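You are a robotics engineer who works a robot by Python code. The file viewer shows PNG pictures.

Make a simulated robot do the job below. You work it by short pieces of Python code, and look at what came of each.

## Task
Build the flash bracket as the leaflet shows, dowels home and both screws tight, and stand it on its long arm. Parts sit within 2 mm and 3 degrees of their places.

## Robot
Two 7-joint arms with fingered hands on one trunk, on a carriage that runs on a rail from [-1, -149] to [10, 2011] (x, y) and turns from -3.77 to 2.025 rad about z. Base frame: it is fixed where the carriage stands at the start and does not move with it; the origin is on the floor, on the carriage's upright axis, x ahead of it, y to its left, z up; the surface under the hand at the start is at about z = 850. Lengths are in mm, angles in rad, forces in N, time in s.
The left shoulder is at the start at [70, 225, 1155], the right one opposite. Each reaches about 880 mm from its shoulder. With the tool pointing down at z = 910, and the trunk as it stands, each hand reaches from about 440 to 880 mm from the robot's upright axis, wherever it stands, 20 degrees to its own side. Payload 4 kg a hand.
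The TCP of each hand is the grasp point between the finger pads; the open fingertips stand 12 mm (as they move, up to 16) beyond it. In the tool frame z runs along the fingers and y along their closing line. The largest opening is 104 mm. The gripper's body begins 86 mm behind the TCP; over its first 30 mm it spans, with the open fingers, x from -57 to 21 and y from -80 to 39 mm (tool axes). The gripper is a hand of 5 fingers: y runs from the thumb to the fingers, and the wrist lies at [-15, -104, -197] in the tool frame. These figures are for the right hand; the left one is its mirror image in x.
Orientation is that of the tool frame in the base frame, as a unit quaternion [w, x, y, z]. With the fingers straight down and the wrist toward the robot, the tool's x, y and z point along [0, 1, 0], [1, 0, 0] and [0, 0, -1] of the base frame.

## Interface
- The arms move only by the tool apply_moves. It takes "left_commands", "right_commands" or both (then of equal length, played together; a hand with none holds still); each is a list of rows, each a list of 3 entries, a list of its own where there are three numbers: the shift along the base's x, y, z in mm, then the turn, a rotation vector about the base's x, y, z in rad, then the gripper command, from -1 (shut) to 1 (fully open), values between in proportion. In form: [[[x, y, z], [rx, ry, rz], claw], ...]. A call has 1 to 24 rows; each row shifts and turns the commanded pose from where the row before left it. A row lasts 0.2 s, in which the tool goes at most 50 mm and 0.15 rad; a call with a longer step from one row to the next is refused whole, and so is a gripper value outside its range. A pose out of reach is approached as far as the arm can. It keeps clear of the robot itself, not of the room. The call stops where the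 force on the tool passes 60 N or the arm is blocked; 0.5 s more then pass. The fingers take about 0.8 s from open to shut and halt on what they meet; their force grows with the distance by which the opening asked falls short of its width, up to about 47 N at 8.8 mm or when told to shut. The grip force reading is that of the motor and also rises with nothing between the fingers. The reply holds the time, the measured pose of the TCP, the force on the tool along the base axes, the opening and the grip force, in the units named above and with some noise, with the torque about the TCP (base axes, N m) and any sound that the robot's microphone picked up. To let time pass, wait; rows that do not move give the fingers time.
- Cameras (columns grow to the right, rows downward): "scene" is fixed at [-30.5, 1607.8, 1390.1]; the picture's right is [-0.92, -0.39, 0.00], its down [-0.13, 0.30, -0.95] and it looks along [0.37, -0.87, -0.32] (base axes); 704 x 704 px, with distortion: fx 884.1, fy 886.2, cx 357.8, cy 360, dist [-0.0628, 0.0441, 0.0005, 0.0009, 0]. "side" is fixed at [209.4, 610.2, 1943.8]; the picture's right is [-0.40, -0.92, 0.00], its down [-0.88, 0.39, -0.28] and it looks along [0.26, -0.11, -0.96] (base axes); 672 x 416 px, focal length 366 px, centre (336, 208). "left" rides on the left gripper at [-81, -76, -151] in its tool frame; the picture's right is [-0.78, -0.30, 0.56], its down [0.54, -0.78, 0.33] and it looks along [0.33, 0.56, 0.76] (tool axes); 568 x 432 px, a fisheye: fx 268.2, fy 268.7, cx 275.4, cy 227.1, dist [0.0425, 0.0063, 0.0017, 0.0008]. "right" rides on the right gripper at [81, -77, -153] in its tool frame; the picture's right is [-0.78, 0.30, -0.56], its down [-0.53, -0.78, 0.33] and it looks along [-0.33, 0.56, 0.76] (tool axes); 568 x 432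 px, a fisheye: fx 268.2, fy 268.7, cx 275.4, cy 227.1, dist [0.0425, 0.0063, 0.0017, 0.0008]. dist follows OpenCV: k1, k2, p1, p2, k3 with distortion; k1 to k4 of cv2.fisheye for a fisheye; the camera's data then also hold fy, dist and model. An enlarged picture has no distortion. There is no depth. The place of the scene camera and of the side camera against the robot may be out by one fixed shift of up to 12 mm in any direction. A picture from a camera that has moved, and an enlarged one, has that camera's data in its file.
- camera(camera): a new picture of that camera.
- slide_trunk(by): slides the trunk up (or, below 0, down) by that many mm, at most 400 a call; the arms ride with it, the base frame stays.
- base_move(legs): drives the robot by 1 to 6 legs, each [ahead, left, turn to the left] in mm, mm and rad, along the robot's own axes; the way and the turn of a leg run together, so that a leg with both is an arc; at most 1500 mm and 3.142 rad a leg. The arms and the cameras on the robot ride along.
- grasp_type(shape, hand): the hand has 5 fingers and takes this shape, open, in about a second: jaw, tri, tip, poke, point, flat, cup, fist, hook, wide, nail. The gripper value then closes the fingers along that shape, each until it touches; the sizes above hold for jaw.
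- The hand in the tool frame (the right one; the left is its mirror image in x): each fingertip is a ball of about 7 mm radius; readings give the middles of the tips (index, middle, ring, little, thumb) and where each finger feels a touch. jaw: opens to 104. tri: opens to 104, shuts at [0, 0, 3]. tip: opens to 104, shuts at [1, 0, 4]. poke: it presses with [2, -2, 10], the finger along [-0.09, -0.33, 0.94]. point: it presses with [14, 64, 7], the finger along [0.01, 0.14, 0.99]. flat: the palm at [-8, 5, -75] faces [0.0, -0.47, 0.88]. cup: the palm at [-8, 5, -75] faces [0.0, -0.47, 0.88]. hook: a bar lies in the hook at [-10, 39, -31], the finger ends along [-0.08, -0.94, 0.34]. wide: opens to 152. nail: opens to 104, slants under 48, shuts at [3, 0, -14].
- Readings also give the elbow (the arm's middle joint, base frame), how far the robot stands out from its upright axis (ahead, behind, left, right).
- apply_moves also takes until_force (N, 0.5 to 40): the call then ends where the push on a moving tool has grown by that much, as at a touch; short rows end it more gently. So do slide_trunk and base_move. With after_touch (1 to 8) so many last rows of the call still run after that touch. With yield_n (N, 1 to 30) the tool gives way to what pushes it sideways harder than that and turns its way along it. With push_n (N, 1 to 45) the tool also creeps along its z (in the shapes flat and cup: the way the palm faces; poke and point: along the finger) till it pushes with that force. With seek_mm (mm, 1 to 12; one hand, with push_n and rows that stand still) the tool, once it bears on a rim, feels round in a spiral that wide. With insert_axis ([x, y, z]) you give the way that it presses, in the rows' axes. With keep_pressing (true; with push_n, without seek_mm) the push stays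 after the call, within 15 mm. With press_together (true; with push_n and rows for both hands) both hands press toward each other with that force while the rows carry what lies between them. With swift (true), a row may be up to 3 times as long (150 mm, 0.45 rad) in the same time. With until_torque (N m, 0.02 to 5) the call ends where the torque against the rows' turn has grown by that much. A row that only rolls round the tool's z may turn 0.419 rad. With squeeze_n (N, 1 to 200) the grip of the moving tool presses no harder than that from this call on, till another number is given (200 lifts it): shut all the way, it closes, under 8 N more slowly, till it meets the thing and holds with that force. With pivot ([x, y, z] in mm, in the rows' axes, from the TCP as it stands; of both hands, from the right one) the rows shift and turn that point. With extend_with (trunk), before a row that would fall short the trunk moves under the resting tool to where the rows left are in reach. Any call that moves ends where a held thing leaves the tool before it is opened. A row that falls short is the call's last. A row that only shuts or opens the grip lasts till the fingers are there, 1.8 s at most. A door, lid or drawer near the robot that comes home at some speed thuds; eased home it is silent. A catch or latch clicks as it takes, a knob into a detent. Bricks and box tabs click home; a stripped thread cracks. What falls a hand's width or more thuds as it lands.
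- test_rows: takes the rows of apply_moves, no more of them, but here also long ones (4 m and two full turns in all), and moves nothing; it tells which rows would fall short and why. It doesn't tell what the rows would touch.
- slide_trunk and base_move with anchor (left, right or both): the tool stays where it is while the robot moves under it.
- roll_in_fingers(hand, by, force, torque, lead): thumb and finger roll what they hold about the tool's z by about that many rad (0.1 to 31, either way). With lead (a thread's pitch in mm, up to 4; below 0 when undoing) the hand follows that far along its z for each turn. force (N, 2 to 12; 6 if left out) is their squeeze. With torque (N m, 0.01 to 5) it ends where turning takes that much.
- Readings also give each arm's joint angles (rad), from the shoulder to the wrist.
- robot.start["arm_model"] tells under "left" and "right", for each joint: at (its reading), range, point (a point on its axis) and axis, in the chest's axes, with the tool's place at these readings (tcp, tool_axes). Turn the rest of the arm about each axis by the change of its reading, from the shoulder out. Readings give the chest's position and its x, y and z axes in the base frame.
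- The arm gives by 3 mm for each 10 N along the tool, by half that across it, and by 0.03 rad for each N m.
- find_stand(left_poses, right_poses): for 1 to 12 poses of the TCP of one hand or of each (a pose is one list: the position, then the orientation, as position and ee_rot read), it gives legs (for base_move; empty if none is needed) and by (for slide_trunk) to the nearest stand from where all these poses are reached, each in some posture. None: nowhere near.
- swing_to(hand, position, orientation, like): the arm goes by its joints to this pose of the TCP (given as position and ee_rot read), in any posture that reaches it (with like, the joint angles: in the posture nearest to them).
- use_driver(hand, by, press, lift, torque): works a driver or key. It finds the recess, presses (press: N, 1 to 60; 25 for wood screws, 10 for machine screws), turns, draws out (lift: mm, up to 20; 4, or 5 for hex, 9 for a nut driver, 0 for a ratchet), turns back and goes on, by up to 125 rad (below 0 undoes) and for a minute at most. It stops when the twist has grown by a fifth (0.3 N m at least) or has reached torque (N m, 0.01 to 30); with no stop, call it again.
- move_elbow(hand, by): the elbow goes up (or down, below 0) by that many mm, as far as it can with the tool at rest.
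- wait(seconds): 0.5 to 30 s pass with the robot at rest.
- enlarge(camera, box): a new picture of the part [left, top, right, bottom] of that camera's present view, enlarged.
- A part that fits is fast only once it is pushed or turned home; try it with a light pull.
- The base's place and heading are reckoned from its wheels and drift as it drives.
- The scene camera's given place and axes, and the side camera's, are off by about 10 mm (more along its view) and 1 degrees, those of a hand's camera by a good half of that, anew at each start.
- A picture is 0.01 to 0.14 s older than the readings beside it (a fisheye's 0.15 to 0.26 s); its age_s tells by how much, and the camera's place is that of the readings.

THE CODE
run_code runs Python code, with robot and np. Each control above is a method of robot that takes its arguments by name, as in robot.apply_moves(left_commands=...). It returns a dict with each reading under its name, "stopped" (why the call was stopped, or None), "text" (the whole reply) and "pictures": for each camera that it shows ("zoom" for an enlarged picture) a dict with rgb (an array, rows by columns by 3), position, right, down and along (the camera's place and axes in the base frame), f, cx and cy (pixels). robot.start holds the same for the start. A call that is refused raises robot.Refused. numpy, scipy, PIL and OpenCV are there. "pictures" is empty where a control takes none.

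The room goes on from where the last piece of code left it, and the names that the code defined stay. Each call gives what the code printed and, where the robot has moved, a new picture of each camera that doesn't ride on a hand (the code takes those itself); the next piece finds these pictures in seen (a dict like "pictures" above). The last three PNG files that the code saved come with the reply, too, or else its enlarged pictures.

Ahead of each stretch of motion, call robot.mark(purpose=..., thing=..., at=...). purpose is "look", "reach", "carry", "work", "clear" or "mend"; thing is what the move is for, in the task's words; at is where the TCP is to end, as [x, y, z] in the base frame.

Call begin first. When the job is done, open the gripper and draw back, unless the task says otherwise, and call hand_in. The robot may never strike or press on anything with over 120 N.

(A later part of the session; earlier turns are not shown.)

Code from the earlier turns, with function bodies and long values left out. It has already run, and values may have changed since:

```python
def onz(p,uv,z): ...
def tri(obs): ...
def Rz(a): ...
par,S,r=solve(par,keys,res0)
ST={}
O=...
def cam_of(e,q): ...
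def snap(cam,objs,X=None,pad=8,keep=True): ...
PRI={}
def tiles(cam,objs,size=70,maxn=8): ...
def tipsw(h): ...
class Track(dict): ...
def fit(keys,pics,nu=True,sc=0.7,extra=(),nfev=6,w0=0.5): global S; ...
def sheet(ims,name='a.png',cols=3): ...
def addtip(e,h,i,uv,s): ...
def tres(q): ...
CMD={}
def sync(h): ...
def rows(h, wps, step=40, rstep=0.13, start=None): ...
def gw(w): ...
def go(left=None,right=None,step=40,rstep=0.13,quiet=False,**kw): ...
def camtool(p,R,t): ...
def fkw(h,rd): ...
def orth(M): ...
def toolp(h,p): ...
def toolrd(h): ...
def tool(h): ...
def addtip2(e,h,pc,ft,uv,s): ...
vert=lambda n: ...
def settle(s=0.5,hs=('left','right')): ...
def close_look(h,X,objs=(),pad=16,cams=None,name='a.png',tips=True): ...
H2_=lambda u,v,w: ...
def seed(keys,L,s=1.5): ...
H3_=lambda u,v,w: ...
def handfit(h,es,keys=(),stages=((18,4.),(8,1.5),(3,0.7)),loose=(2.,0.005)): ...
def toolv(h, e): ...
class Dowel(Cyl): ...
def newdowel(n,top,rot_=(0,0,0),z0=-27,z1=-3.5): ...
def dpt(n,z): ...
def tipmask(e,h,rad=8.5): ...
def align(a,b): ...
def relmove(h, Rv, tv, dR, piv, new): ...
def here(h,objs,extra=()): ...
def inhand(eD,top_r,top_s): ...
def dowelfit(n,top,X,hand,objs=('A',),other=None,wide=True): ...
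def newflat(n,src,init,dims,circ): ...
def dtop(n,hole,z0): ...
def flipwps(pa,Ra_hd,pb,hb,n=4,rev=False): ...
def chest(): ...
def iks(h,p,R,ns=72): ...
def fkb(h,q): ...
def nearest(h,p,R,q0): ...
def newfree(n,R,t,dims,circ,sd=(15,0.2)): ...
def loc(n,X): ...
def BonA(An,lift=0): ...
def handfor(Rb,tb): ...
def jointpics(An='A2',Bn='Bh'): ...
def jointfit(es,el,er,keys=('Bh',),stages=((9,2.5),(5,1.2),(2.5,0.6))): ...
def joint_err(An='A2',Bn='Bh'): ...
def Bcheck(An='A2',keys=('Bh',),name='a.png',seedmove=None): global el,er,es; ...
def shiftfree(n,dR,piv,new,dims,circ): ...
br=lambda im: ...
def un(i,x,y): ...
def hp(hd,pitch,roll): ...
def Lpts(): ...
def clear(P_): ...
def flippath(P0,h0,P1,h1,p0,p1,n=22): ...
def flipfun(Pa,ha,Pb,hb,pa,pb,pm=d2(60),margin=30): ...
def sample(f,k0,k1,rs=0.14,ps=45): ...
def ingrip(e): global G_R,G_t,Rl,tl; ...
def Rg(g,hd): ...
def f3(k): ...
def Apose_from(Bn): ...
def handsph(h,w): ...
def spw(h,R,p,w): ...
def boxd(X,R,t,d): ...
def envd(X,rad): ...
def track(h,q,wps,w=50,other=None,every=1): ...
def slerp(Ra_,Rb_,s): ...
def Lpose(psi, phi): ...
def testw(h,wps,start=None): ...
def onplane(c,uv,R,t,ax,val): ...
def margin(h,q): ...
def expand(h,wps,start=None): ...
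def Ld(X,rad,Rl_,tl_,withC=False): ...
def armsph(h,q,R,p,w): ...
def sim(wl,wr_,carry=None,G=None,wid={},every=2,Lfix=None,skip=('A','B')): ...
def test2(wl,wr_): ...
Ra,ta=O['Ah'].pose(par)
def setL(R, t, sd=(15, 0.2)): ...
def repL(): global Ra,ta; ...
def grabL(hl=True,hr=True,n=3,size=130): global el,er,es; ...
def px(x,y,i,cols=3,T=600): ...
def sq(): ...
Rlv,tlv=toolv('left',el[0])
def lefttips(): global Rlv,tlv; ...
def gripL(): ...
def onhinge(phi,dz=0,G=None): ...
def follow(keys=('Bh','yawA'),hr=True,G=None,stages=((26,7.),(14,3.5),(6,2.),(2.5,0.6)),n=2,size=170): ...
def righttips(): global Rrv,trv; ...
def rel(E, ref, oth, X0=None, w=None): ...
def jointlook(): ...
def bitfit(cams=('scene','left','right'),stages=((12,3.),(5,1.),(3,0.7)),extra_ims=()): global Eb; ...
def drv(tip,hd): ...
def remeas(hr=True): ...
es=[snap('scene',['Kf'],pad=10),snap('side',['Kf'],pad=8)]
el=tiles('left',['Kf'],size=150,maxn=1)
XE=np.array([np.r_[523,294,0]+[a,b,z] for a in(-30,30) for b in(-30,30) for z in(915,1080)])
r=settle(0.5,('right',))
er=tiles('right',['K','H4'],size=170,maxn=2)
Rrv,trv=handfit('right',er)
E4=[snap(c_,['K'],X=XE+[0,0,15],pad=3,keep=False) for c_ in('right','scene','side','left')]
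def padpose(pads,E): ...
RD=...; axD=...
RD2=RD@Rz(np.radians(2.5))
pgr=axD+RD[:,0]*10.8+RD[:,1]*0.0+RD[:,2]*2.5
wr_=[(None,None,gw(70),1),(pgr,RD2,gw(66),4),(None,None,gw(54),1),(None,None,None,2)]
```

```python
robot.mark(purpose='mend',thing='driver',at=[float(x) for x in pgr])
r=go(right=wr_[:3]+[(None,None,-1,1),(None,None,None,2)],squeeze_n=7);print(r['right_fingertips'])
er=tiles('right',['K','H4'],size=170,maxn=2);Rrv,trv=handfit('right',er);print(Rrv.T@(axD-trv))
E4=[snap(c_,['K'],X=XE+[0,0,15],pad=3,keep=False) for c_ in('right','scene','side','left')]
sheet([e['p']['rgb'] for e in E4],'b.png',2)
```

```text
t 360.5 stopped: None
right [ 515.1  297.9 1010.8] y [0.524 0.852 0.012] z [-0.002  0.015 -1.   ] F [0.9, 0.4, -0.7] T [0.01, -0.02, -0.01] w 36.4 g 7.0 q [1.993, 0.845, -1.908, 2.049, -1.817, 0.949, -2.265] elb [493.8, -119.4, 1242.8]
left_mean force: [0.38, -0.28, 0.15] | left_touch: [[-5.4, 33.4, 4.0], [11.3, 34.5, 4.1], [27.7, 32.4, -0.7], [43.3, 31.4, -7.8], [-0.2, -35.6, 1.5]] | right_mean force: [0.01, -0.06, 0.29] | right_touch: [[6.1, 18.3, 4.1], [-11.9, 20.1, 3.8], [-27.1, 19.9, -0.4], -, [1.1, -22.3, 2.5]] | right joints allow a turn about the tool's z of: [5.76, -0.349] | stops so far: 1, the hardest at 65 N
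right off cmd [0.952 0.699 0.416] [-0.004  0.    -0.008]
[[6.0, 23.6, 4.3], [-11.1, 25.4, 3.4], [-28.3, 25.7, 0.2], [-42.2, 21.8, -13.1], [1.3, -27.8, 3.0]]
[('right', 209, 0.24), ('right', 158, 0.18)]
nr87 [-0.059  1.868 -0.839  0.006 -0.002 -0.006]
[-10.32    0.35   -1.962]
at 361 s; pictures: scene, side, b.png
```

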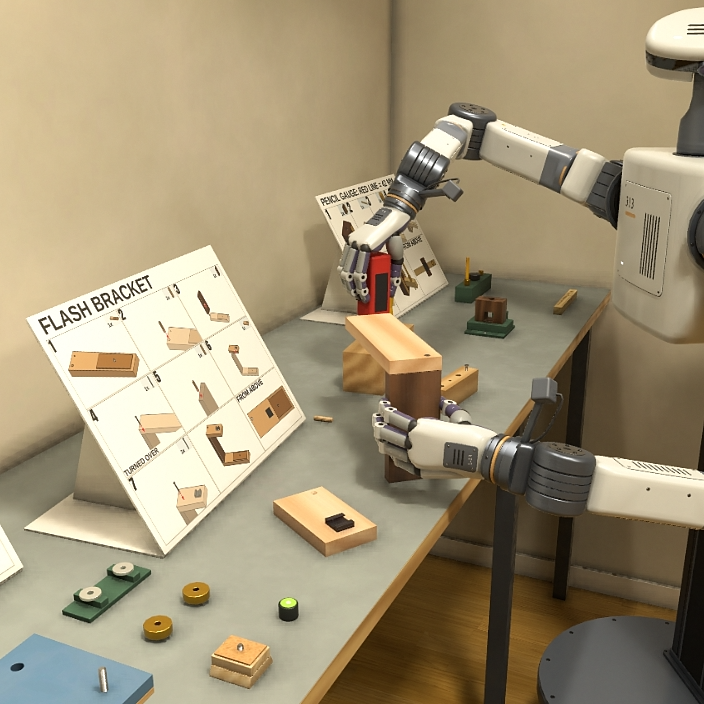

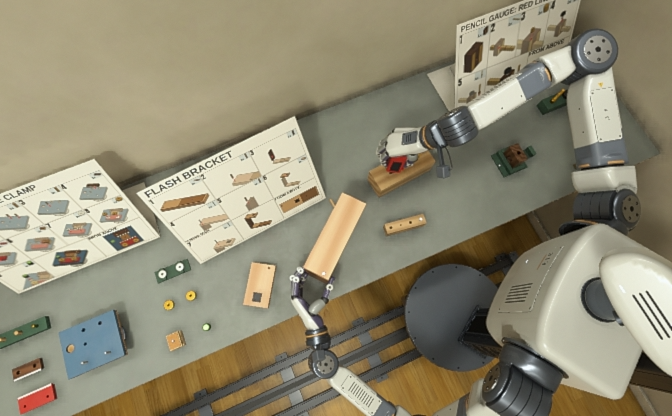

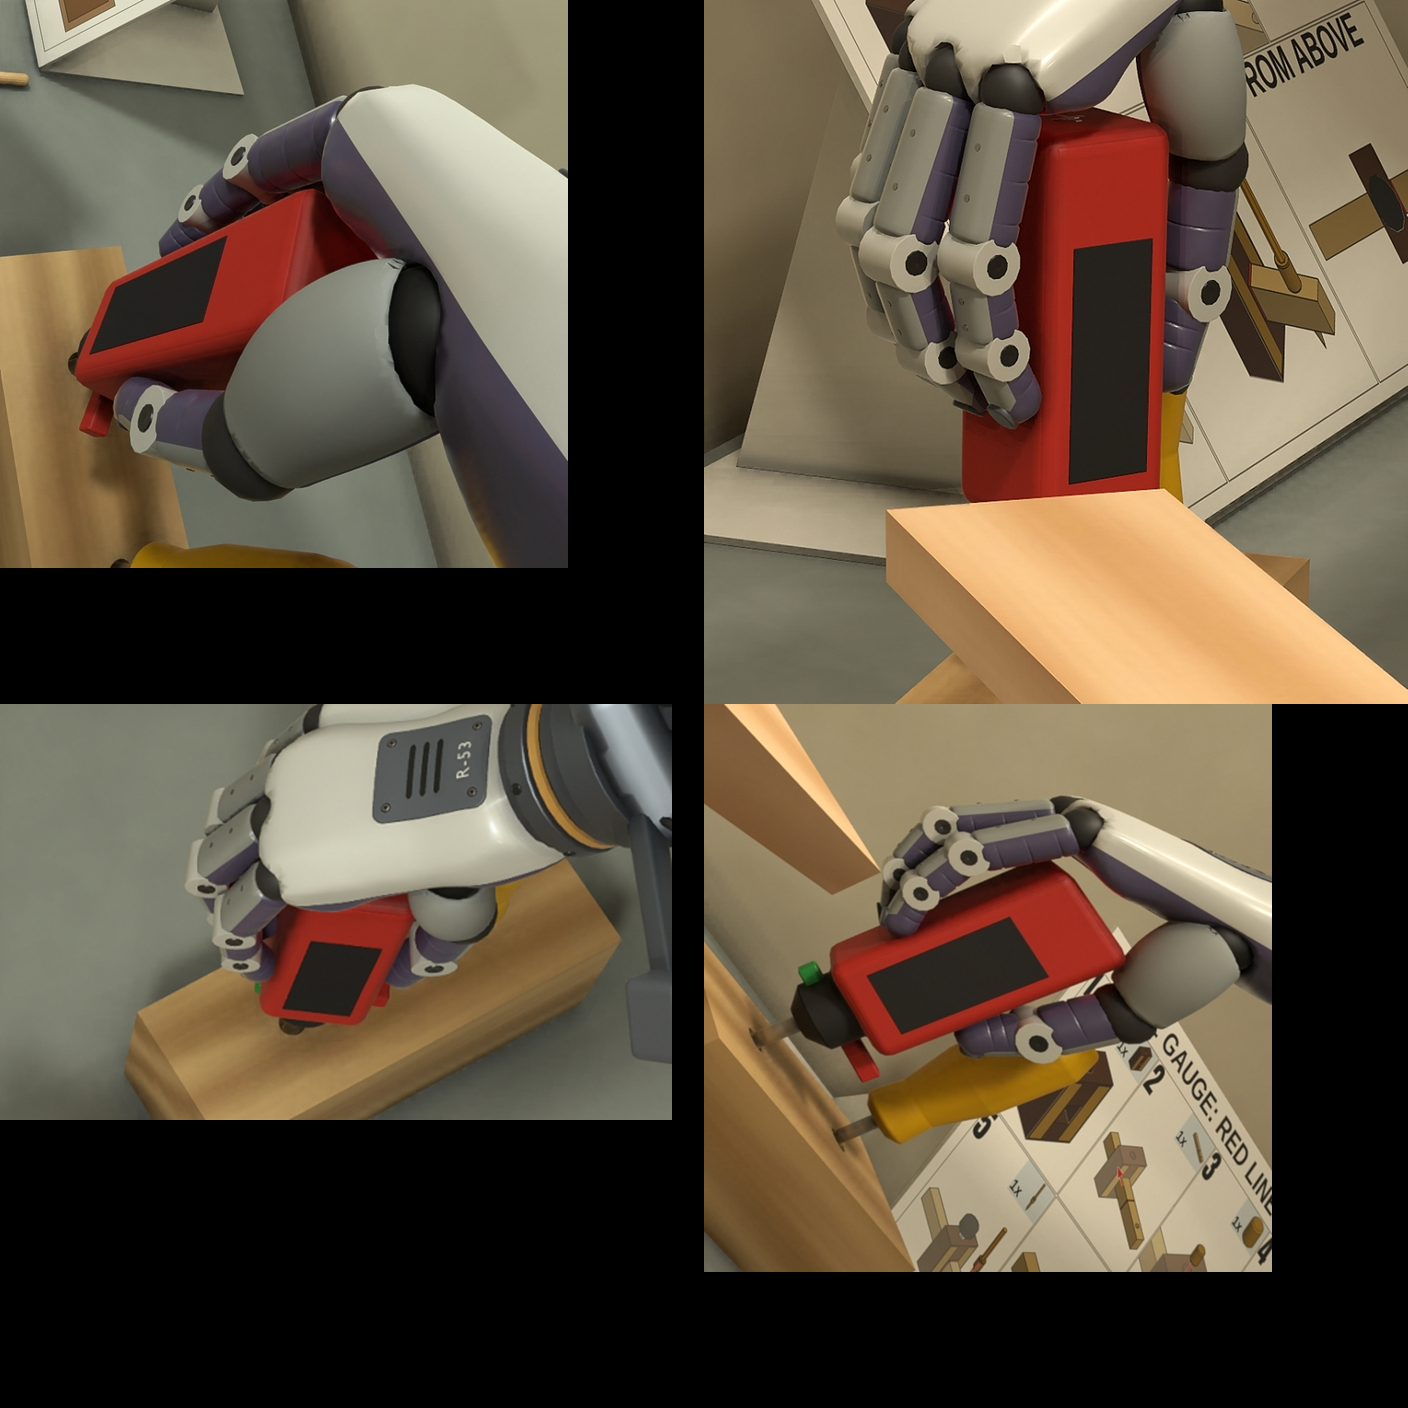

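```python
r=go(right=[(None,None,-1,4)],squeeze_n=200);print(r['right_fingertips'])
```

```text
t 361.4 stopped: None
right [ 515.2  297.8 1010.7] y [0.524 0.852 0.012] z [-0.002  0.015 -1.   ] F [-0.6, -0.9, -0.4] T [-0.04, 0.0, 0.02] w 26.8 g 47.0 q [1.993, 0.845, -1.908, 2.049, -1.817, 0.949, -2.265] elb [493.8, -119.4, 1242.8]
left_mean force: [0.28, -0.09, 0.13] | left_touch: [[-6.2, 34.2, 4.2], [11.0, 33.8, 3.6], [27.1, 33.3, -0.8], [42.6, 32.3, -8.1], [0.6, -35.9, 2.3]] | right_mean force: [-0.3, 0.14, 0.11] | right_touch: [[6.6, 20.5, 4.3], [-10.3, 19.4, 4.7], [-26.9, 19.6, -1.0], -, [2.8, -22.2, 3.0]] | right joints allow a turn about the tool's z of: [5.76, -0.349] | stops so far: 1, the hardest at 65 N
right off cmd [1.006 0.68  0.264] [-0.004  0.    -0.008]
[[6.0, 25.2, 4.9], [-11.1, 25.4, 3.4], [-27.7, 24.0, 0.1], [-43.0, 19.9, -13.1], [1.7, -24.8, 3.5]]
at 361 s; pictures: scene, side
```

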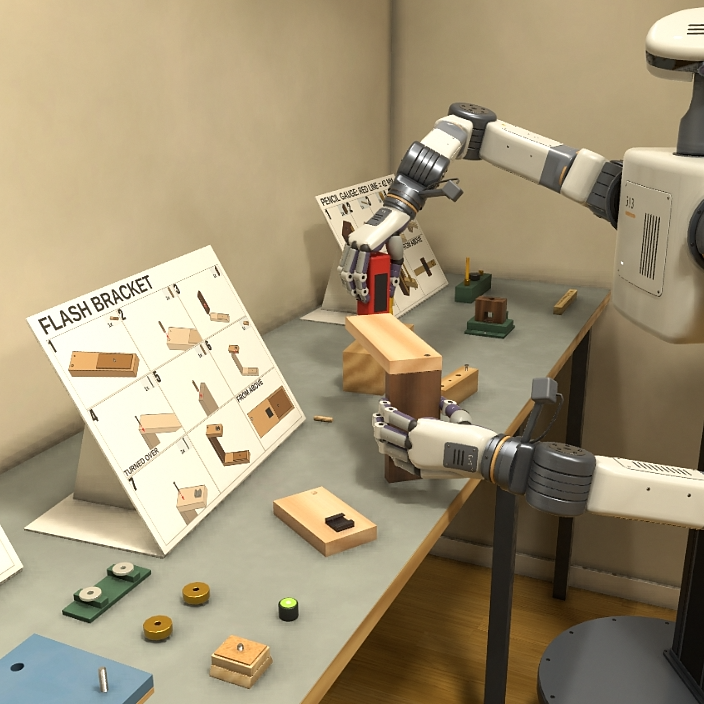

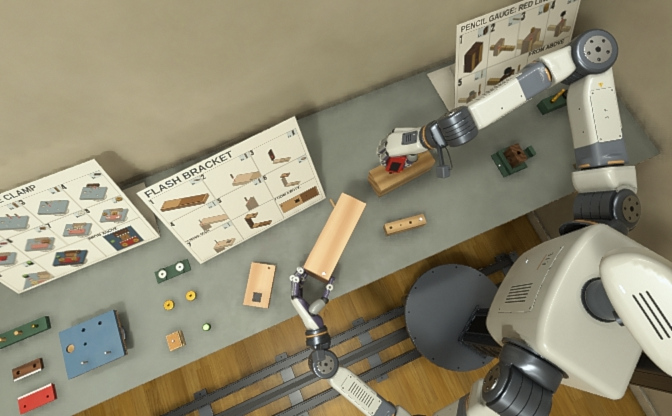

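```python
CMD['right']=(Rrv,trv);TIP=np.array([-10.3,-0.5,158.]);AX=np.array([0,0,-1.]);upD=-RD[:,2]*0.6+np.array([0,0,.4])
setL(Ra,ta);grabL(hr=False,n=2,size=170);er=[];jointfit(es,el,er,keys=('Bh','yawA','gap'),stages=((26,6.),(14,3.5),(6,2.),(2.5,0.6)));repL();lefttips()
hole=ta+Ra@[9,18,0];CMD['left']=(Rlv,tlv)
wr_=[(trv+upD*10,None,-1,2),(trv+upD*84,None,-1,3),drv((470,365,1040),55)+(-1,4),drv(hole+[4,-8,24],68)+(-1,7),drv(hole+[0,0,13],68)+(-1,2),(None,None,None,4)]
wl=[(None,None,-1,10),(tlv+[0,0,-3],Rlv,-1,3)]
Q=sim(wl,wr_,wid={'left':70,'right':42},every=4,skip=('driver','A','B'));test2(wl,wr_)
robot.mark(purpose='carry',thing='driver',at=[float(x) for x in drv(hole+[0,0,13],68)[0]])
r=go(left=wl,right=wr_);print(r['right_fingertips'])
remeas();hole=ta+Ra@[9,18,0]
XE=np.array([hole+[a,b,z] for a in(-8,8) for b in(-8,8) for z in(-3,30)])
E4=[snap(c_,['Ah'],X=XE,pad=3,keep=False) for c_ in('right','scene','side','left')]
sheet([e['p']['rgb'] for e in E4],'b.png',2)
```

```text
[('scene', 356, 0.17), ('side', 88, 1.23), ('left', 143, 0.34), ('left', 75, 0.07)]
yaw [0.08] gap [0.053] ta [ 326.522  613.689 1019.841] phi 0.6149488925328888 psi -50.27614550545454 v_z -0.0010160923796752725
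 far [array([493.9, 467. , 999.5]), array([440.1, 422.3, 999.4])] Bend [array([363.9, 623.7, 851.7]), array([310.1, 579. , 851.6]), array([352.4, 637.6, 851.9]), array([298.6, 592.8, 851.8])]
left in L [ 7.581 -0.337 65.987] rot vs plan [-2.693 -3.696  1.179]
[[ 10.28  -37.673  58.573]
 [ 10.477 -39.227  76.567]
 [  6.162 -38.707  91.589]
 [ -3.375 -32.976 108.965]
 [ 12.726  39.851  67.047]]
[array([  9.7, -34.5,  58.9]), array([ 10.3, -34.5,  76.1]), array([  6.9, -34.2,  92.4]), array([  0.7, -33.2, 108.4]), array([11.6, 35.4, 67.1])]
4 hands 338 Lmin z 1.0
    l [331. 609. 954.] [-0.02  0.64  0.05  1.79  2.07 -0.66  0.26] e0 elb [-155.  529.  881.] L (29, -2) {'table': 36}
    r [ 515.  296. 1071.] [ 2.09  0.85 -1.84  2.01 -1.65  1.03 -2.36] e0 elb [ 488. -125. 1268.] L (130, 327) {}
8 hands 328 Lmin z 1.0
    l [331. 609. 954.] [-0.02  0.64  0.05  1.79  2.07 -0.66  0.26] e0 elb [-155.  529.  881.] L (29, -2) {'table': 36}
    r [ 475.  352. 1172.] [ 2.24  0.6  -1.74  1.81 -1.46  1.2  -2.29] e0 elb [ 470.  -59. 1330.] L (155, 303) {}
12 hands 261 Lmin z 1.0
    l [331. 609. 952.] [-0.02  0.64  0.05  1.79  2.07 -0.66  0.25] e0 elb [-155.  528.  880.] L (31, -2) {'table': 34}
    r [ 398.  466. 1200.] [ 2.24  0.23 -1.67  1.54 -1.41  1.21 -2.27] e0 elb [ 436.   58. 1359.] L (169, 222) {}
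16 hands 197 Lmin z 1.0
    l [331. 609. 951.] [-0.02  0.64  0.05  1.79  2.07 -0.66  0.25] e0 elb [-155.  527.  880.] L (32, -2) {'table': 33}
    r [ 313.  592. 1202.] [ 2.19 -0.19 -1.62  1.08 -1.37  1.21 -2.42] e0 elb [ 363.  182. 1344.] L (169, 187) {}
20 hands 185 Lmin z 1.0
    l [331. 609. 951.] [-0.02  0.64  0.05  1.79  2.07 -0.66  0.25] e0 elb [-155.  527.  880.] L (32, -2) {'table': 33}
    r [ 309.  600. 1191.] [ 2.18 -0.22 -1.63  1.07 -1.38  1.19 -2.41] e0 elb [ 360.  190. 1339.] L (158, 176) {}
22 hands 185 Lmin z 1.0
    l [331. 609. 951.] [-0.02  0.64  0.05  1.79  2.07 -0.66  0.25] e0 elb [-155.  527.  880.] L (32, -2) {'table': 33}
    r [ 309.  600. 1191.] [ 2.18 -0.22 -1.63  1.07 -1.38  1.19 -2.41] e0 elb [ 360.  190. 1339.] L (158, 176) {}
22 rows: every row is in reach
t 366.1 stopped: None
left [330.4 609.4 952.8] y [0.738 0.674 0.026] z [ 0.672 -0.738  0.055] F [-0.3, 0.9, 5.4] T [0.19, 0.14, -0.02] w 48.1 g 46.8 q [-0.014, 0.637, 0.052, 1.785, 2.073, -0.667, 0.244] elb [-156.0, 523.8, 877.0]
right [ 307.8  600.9 1188.5] y [ 0.375  0.927 -0.002] z [ 0.002 -0.002 -1.   ] F [0.0, -0.5, -3.1] T [0.01, 0.03, -0.01] w 26.6 g 47.4 q [2.175, -0.22, -1.634, 1.059, -1.377, 1.19, -2.409] elb [357.4, 189.3, 1336.1]
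left_mean force: [-0.17, 0.6, 4.44] | left_touch: [[-6.3, 34.4, 4.3], [10.1, 34.5, 3.8], [26.8, 32.2, -0.9], [43.1, 30.2, -7.8], [-0.8, -35.7, 1.5]] | right_mean force: [-0.09, 0.1, -3.3] | right_touch: [[4.7, 21.3, 3.8], [-12.1, 20.6, 4.7], [-27.1, 21.0, 0.2], -, [0.2, -21.2, 3.1]] | left joints allow a turn about the tool's z of: [2.094, -3.142] | right joints allow a turn about the tool's z of: [0.175, -0.349] | stops so far: 1, the hardest at 65 N
left off cmd [0.246 0.716 1.348] [ 0.004 -0.007 -0.001]
right off cmd [ 0.73   0.658 -0.502] [ 0.001 -0.002 -0.004]
[[5.2, 23.5, 4.3], [-11.1, 25.4, 3.4], [-28.6, 24.7, 0.6], [-43.0, 19.9, -13.1], [-0.4, -26.0, 2.9]]
[('scene', 352, 0.12), ('side', 59, 1.37), ('left', 135, 0.44), ('left', 84, 0.1), ('right', 343, 0.11)]
yaw [0.126] gap [0.06] ta [ 326.717  613.306 1019.323] phi 0.32883183131098814 psi -50.39537098039855 v_z 3.226110642714457e-05
 far [array([ 493.9,  466.2, 1000.1]), array([ 439.9,  421.6, 1000.1])] Bend [array([364.5, 622.5, 851.2]), array([310.6, 577.9, 851.2]), array([353.1, 636.4, 851.3]), array([299.1, 591.7, 851.3])]
sheet scale 0.8522727272727273
at 366 s; pictures: scene, side, a.png, b.png
```

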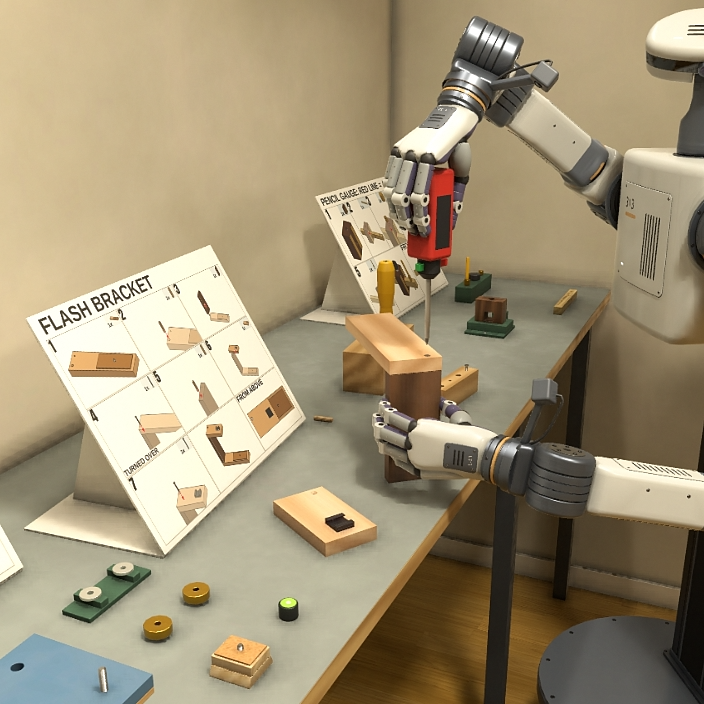

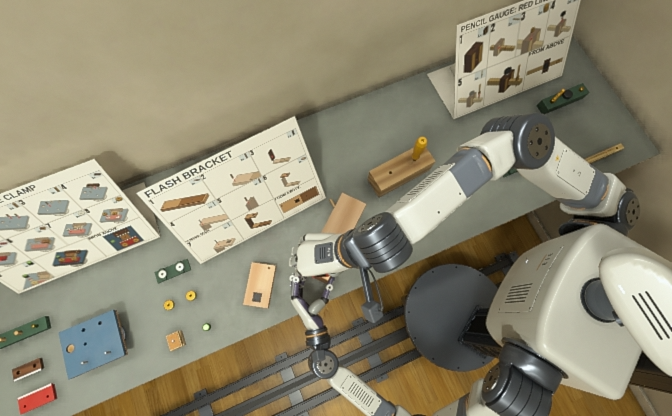

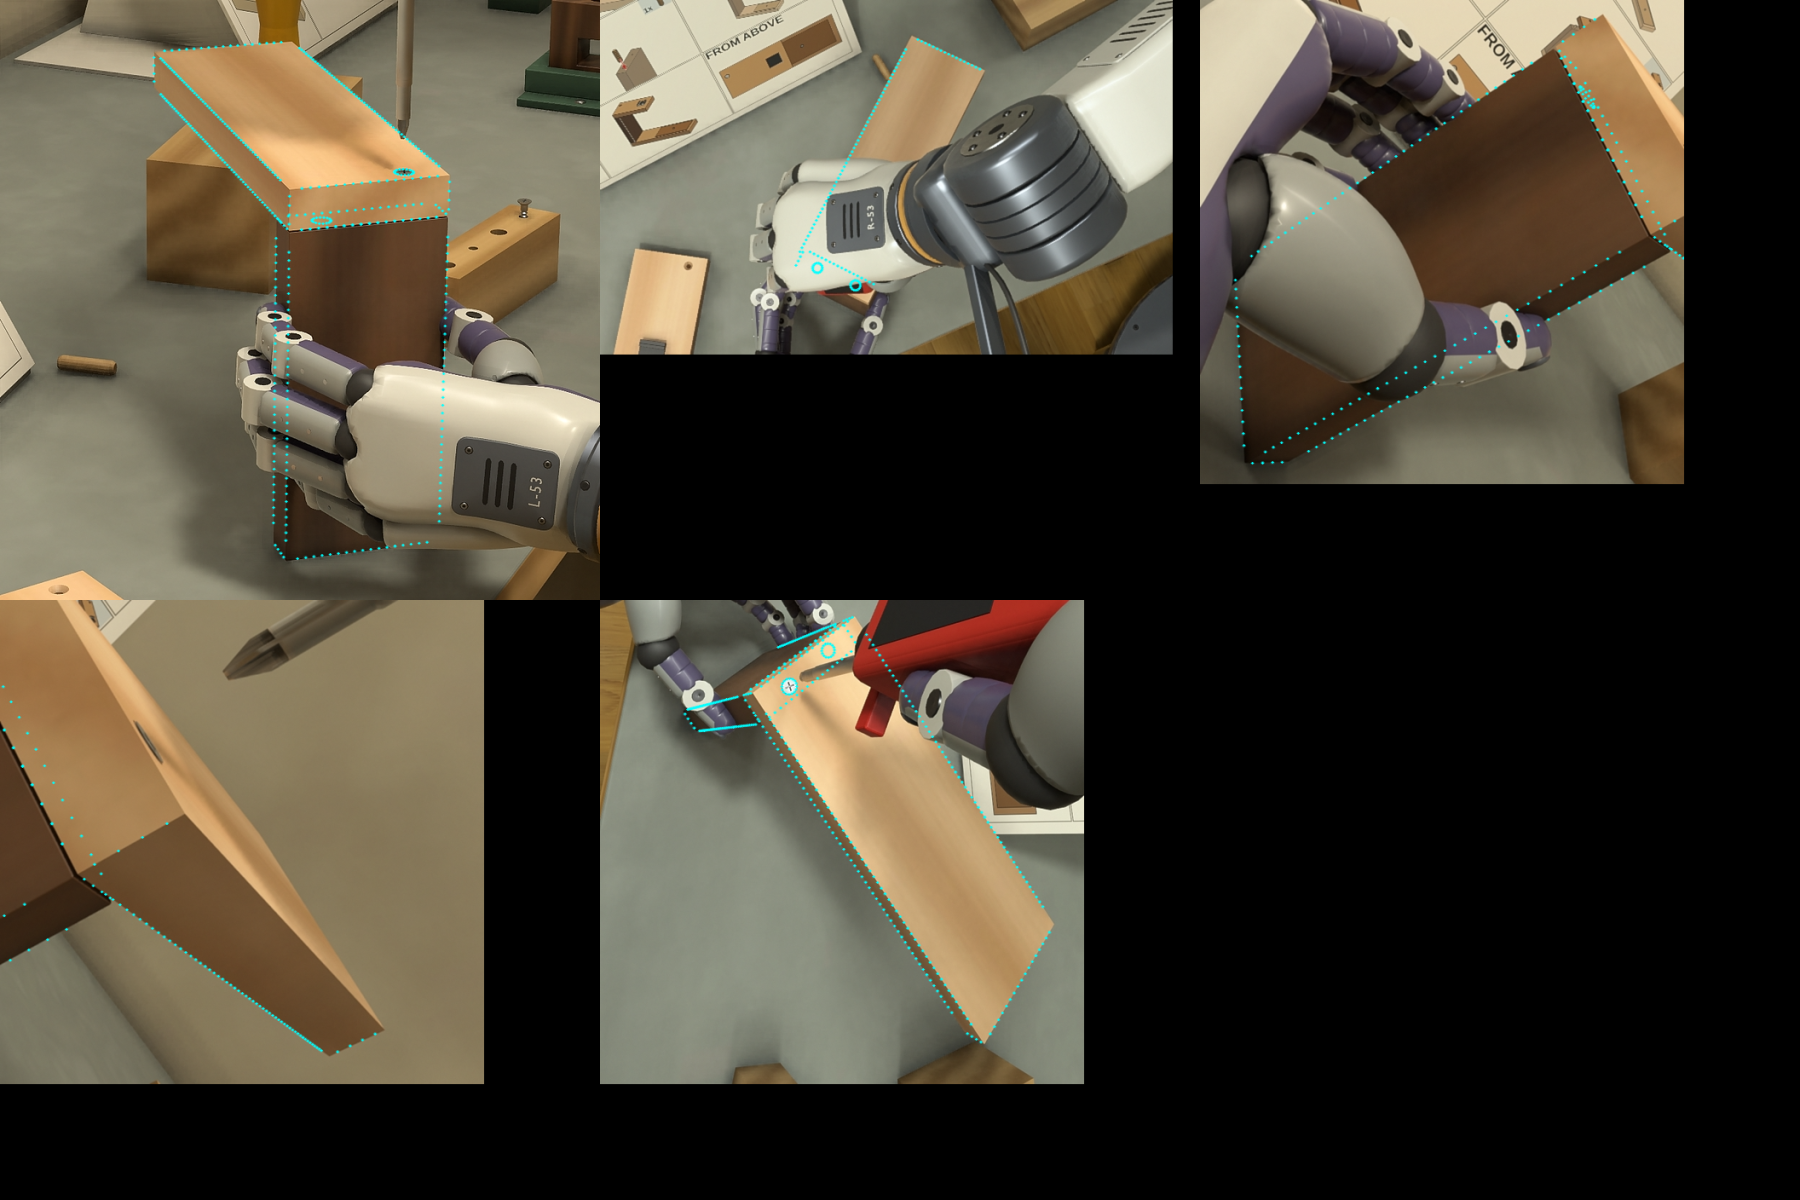

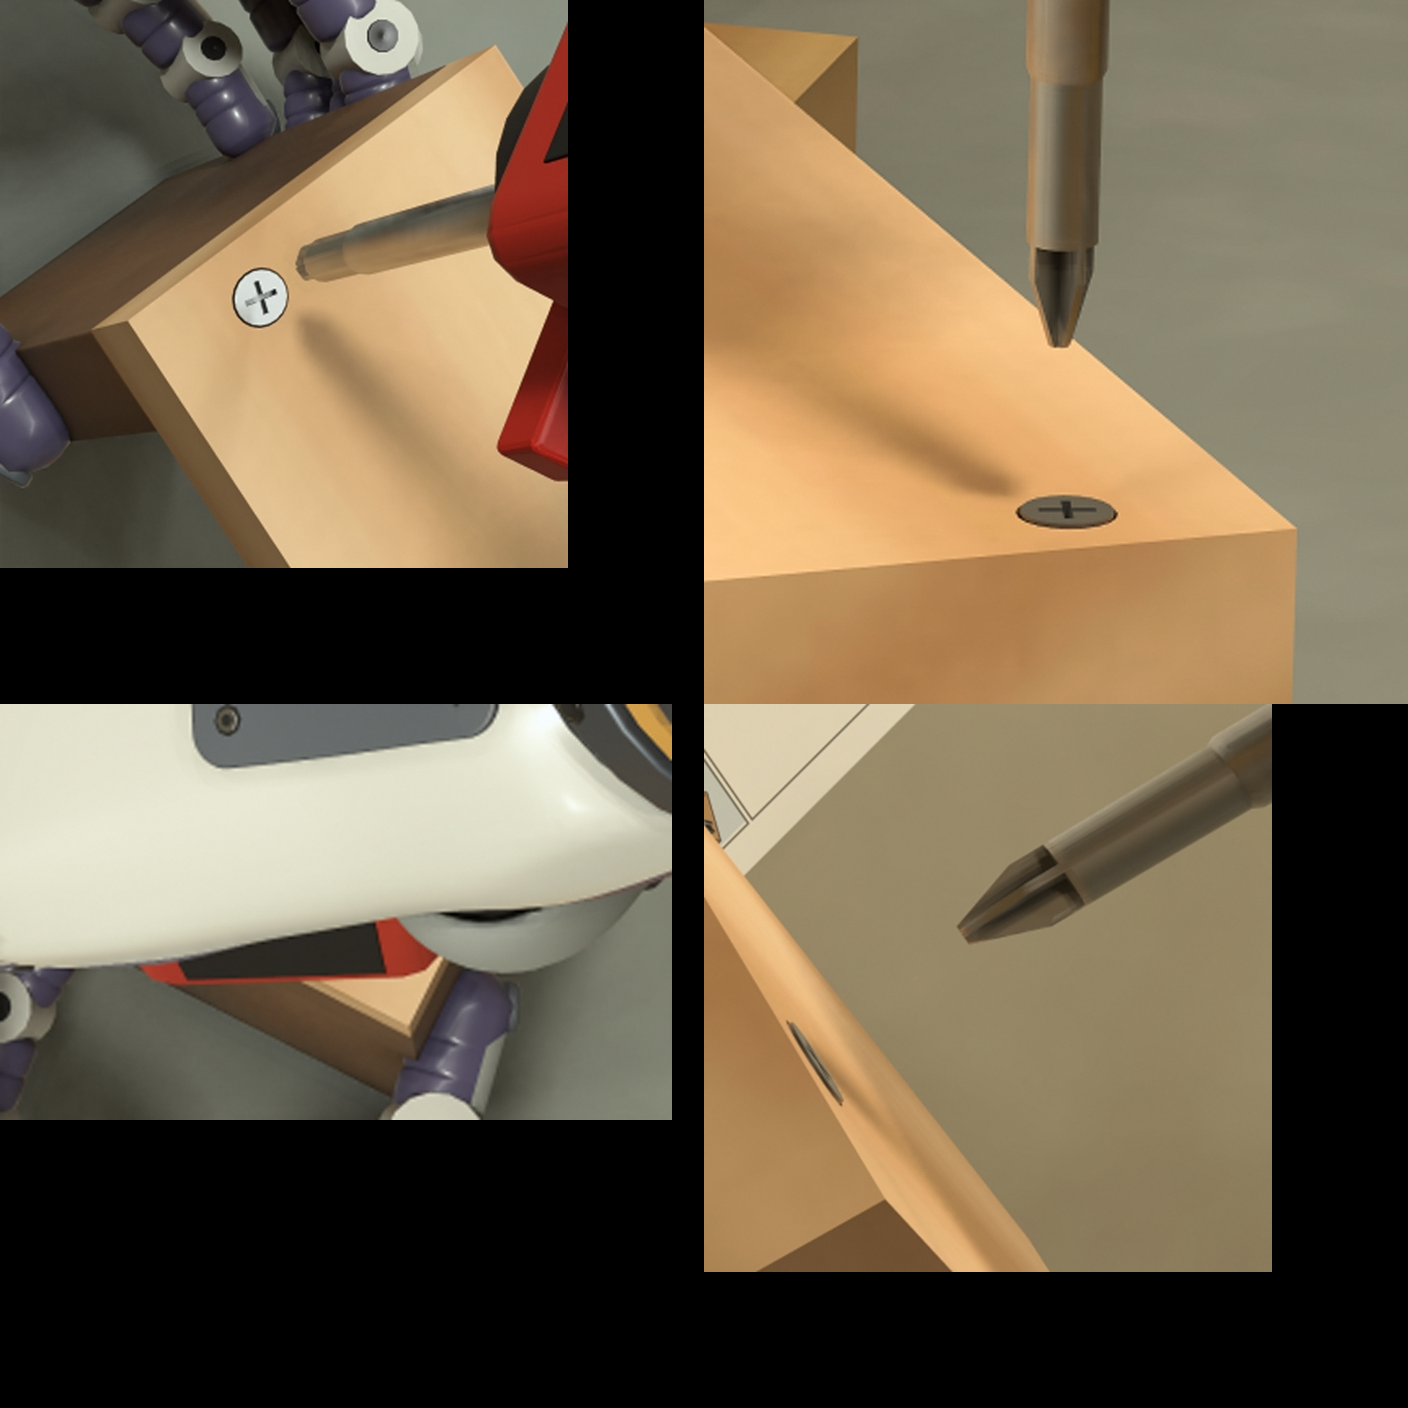

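```python
E3=[E4[0],E4[1],E4[3]]
Xh,Xt=rel(E3,[(261,297),(1067-704,510),(816-704,1063-704)],[(299,270),(1058-704,346),(963-704,934-704)])
c=cam_of(E4[0],par)
for a,b in(((246,304),(277,292)),((257,281),(266,313))):
    d=np.ravel(onz(c,a,Xh[2]))-np.ravel(onz(c,b,Xh[2]));print('recess',np.degrees(np.arctan2(d[1],d[0]))%90)
for e in E3[1:]:
    d=Xt-cam_of(e,par)['position'];print(e['cam'],'view heading',np.degrees(np.arctan2(d[1],d[0])))
par['bit']=np.r_[Xt,0,0,0];PRI['bit']=(par['bit'].copy(),np.r_[[1.,1.,0.5],0.03,0.03,1e-4])
X=np.array([Xt+[a,b,z] for a in(-3,3) for b in(-3,3) for z in(0,10)])
bitfit(extra_ims=[snap(c_,['bit'],X=X,pad=3,keep=False)['p']['rgb'] for c_ in('scene','left','right')])
Rrv,trv=toolv('right',er[0]);TIP=Rrv.T@(par['bit'][:3]-trv);AX=Rrv.T@O['bit'].pose(par)[0][:,2];print(TIP,AX)
lefttips();GL=gripL();CMD['left']=(Rlv,tlv)
for dpsi in (20,30,45):
    dR=Rz(np.radians(dpsi));p_=hole+dR@(tlv-hole);print(dpsi,np.round(p_),testw('left',[(p_,dR@Rlv)]).split('\n')[0][:200])
    q=track('left',np.array(ST['left_joint angles']),[(p_,dR@Rlv,None,8)],w=70,every=4)
```

```text
ref [ 318.631  594.727 1019.413] [0.2 0.2 0.1] other [ 318.724  597.472 1034.691] [0.46 0.21 0.45] diff [ 0.093  2.745 15.279]
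recess 22.65060516876423
recess 21.94114172239192
scene view heading -70.51860669986021
left view heading -23.639844208035864
[('scene', 32, 0.81), ('left', 31, 1.42), ('right', 10, 1.65)]
[ 318.633  597.43  1034.691   -0.003   -0.005    0.   ] [0.161 0.175 0.5   0.004 0.003 0.   ] axis [-0.005  0.003  1.   ]
sheet scale 0.8522727272727273
[ -9.441   0.49  155.099] [ 0.005  0.002 -1.   ]
left in L [ 7.441 -0.275 66.512] rot vs plan [-2.722 -3.371  1.519]
[[  9.376 -37.644  59.342]
 [  9.643 -39.052  75.02 ]
 [  5.846 -38.792  91.883]
 [ -2.539 -33.09  108.264]
 [ 11.737  39.975  66.584]]
[array([  9.7, -34.6,  59.1]), array([ 10.2, -35.2,  75.5]), array([  6.5, -33.1,  92.5]), array([  0.7, -31.3, 109.2]), array([10.6, 35.3, 66.5])]
20 [326. 612. 953.] every row is in reach
[329. 610. 953.] [-0.11  0.65  0.04  1.91  1.95 -0.41  0.35] e0 elb [-179.  516.  881.] {'table': 35, 'A': 32, 'B': -3}
[326. 612. 953.] [-0.17  0.86 -0.15  2.02  1.78  0.04  0.6 ] e0 elb [-211.  553.  927.] {'table': 35, 'A': 34, 'B': -4}
30 [323. 613. 953.] every row is in reach
[327. 610. 953.] [-0.16  0.69  0.    1.97  1.87 -0.25  0.43] e0 elb [-193.  519.  889.] {'table': 35, 'A': 33, 'B': -3}
[323. 613. 953.] [-0.09  1.03 -0.41  2.11  2.09  0.47  0.35] e0 elb [-212.  592.  970.] {'table': 37, 'A': 37, 'B': -2}
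45 [318. 613. 953.] every row is in reach
[325. 611. 953.] [-0.14  0.97 -0.27  2.05  1.89  0.22  0.54] e0 elb [-215.  577.  954.] {'table': 35, 'A': 34, 'B': -2}
[318. 613. 953.] [-0.05  0.93 -0.51  2.2   2.23  0.83  0.07] e0 elb [-197.  576.  940.] {'table': 40, 'A': 40, 'B': 1}
at 366 s; pictures: scene, side, a.png
```

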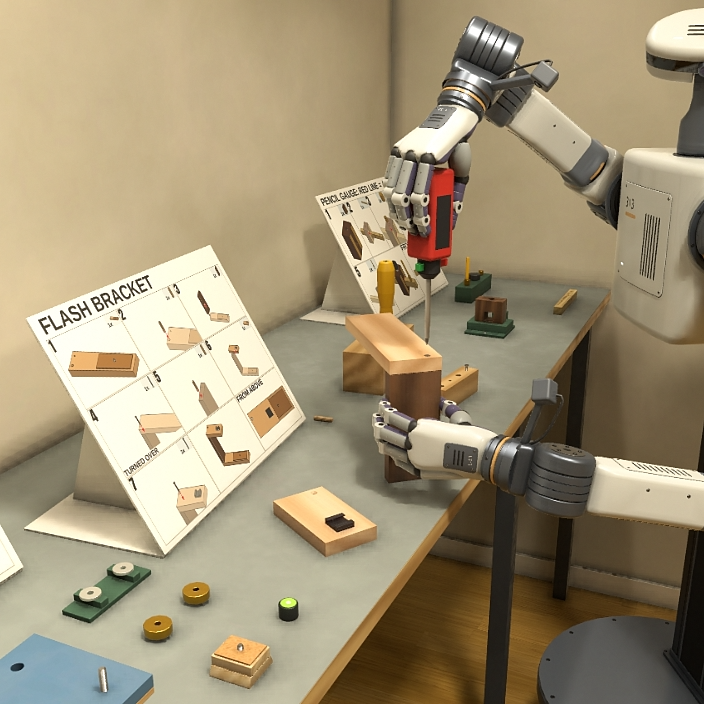

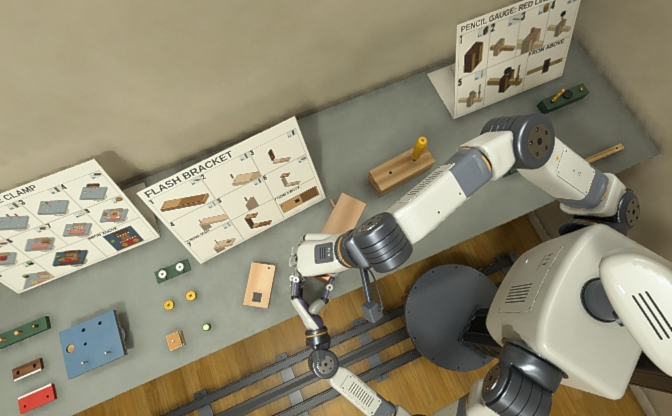

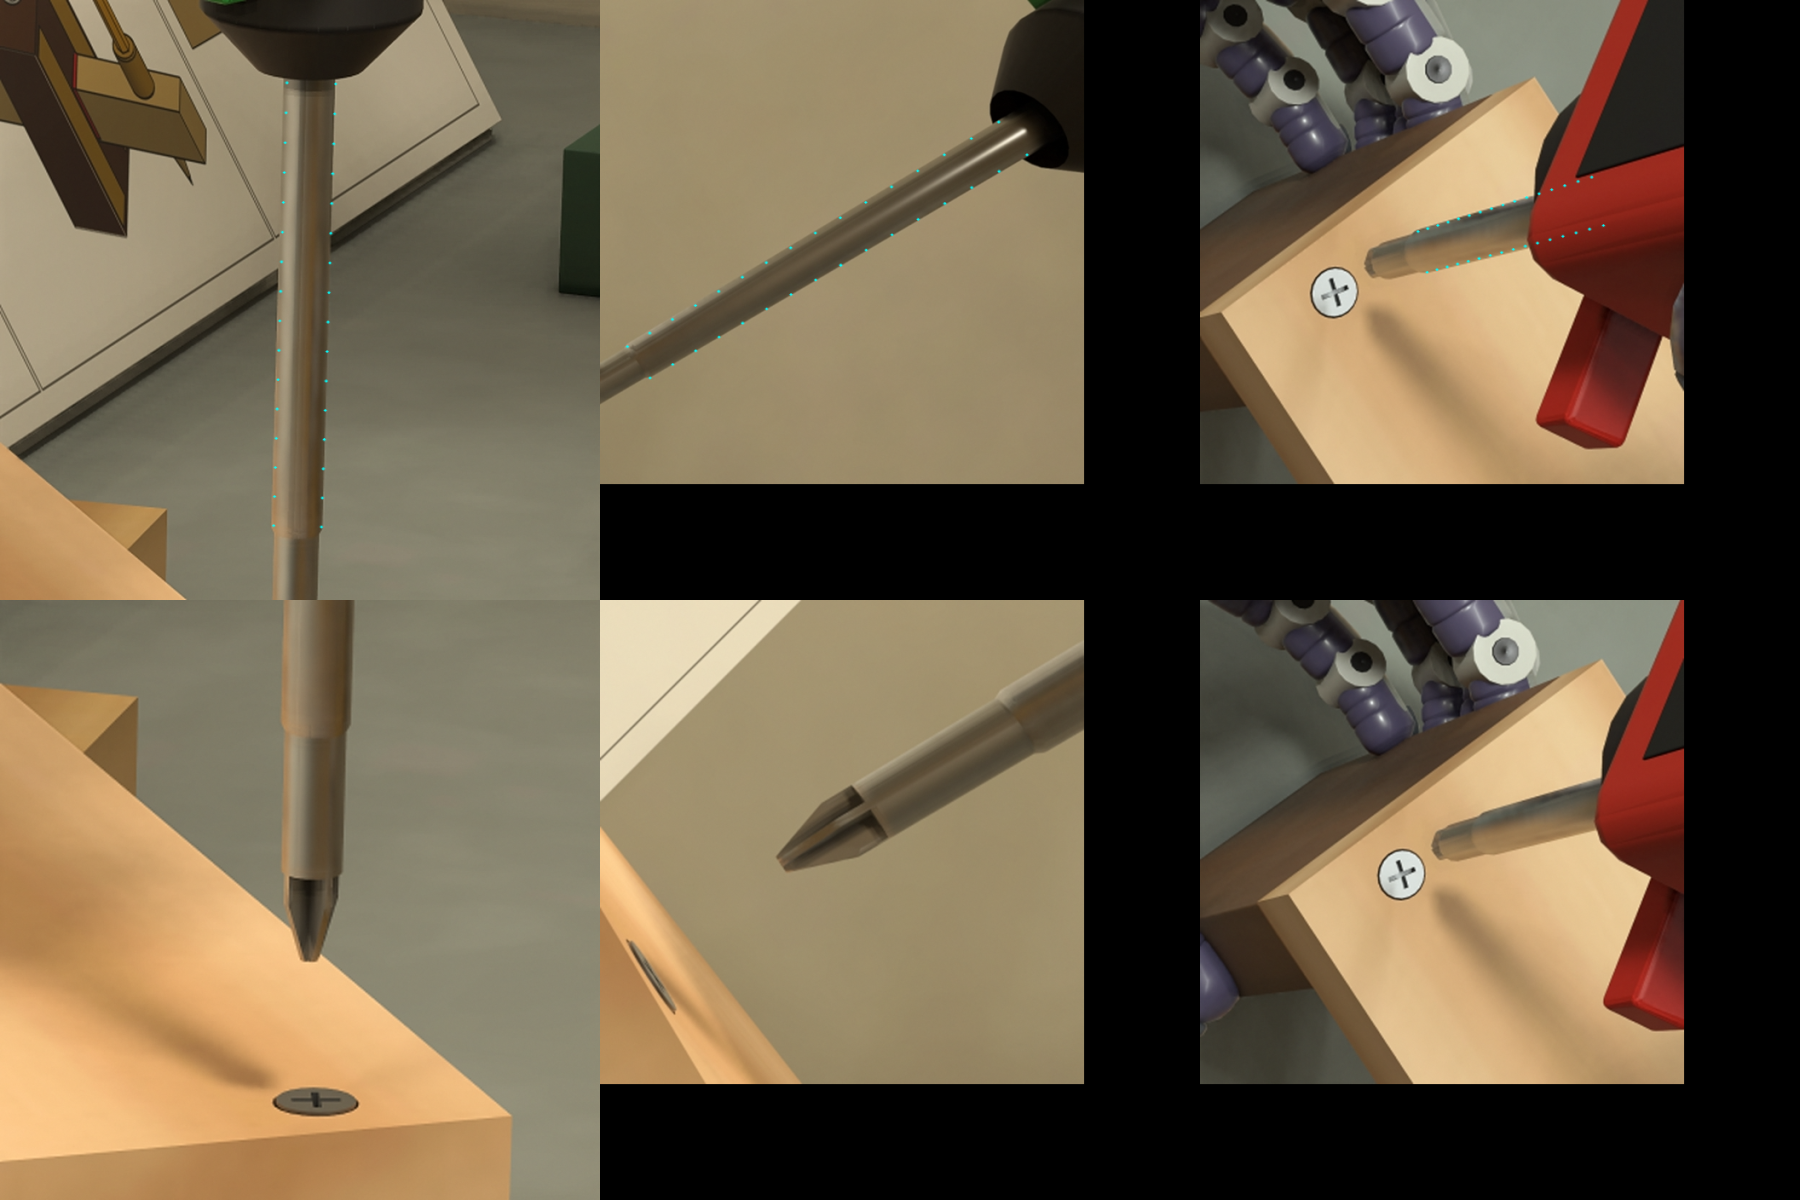

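```python
import inspect
ims=[robot.camera(camera=c)['pictures'][c]['rgb'] for c in ('scene','side','left','right')]
sheet(ims,'a.png',2)
```

```text
at 366 s; pictures: a.png
```

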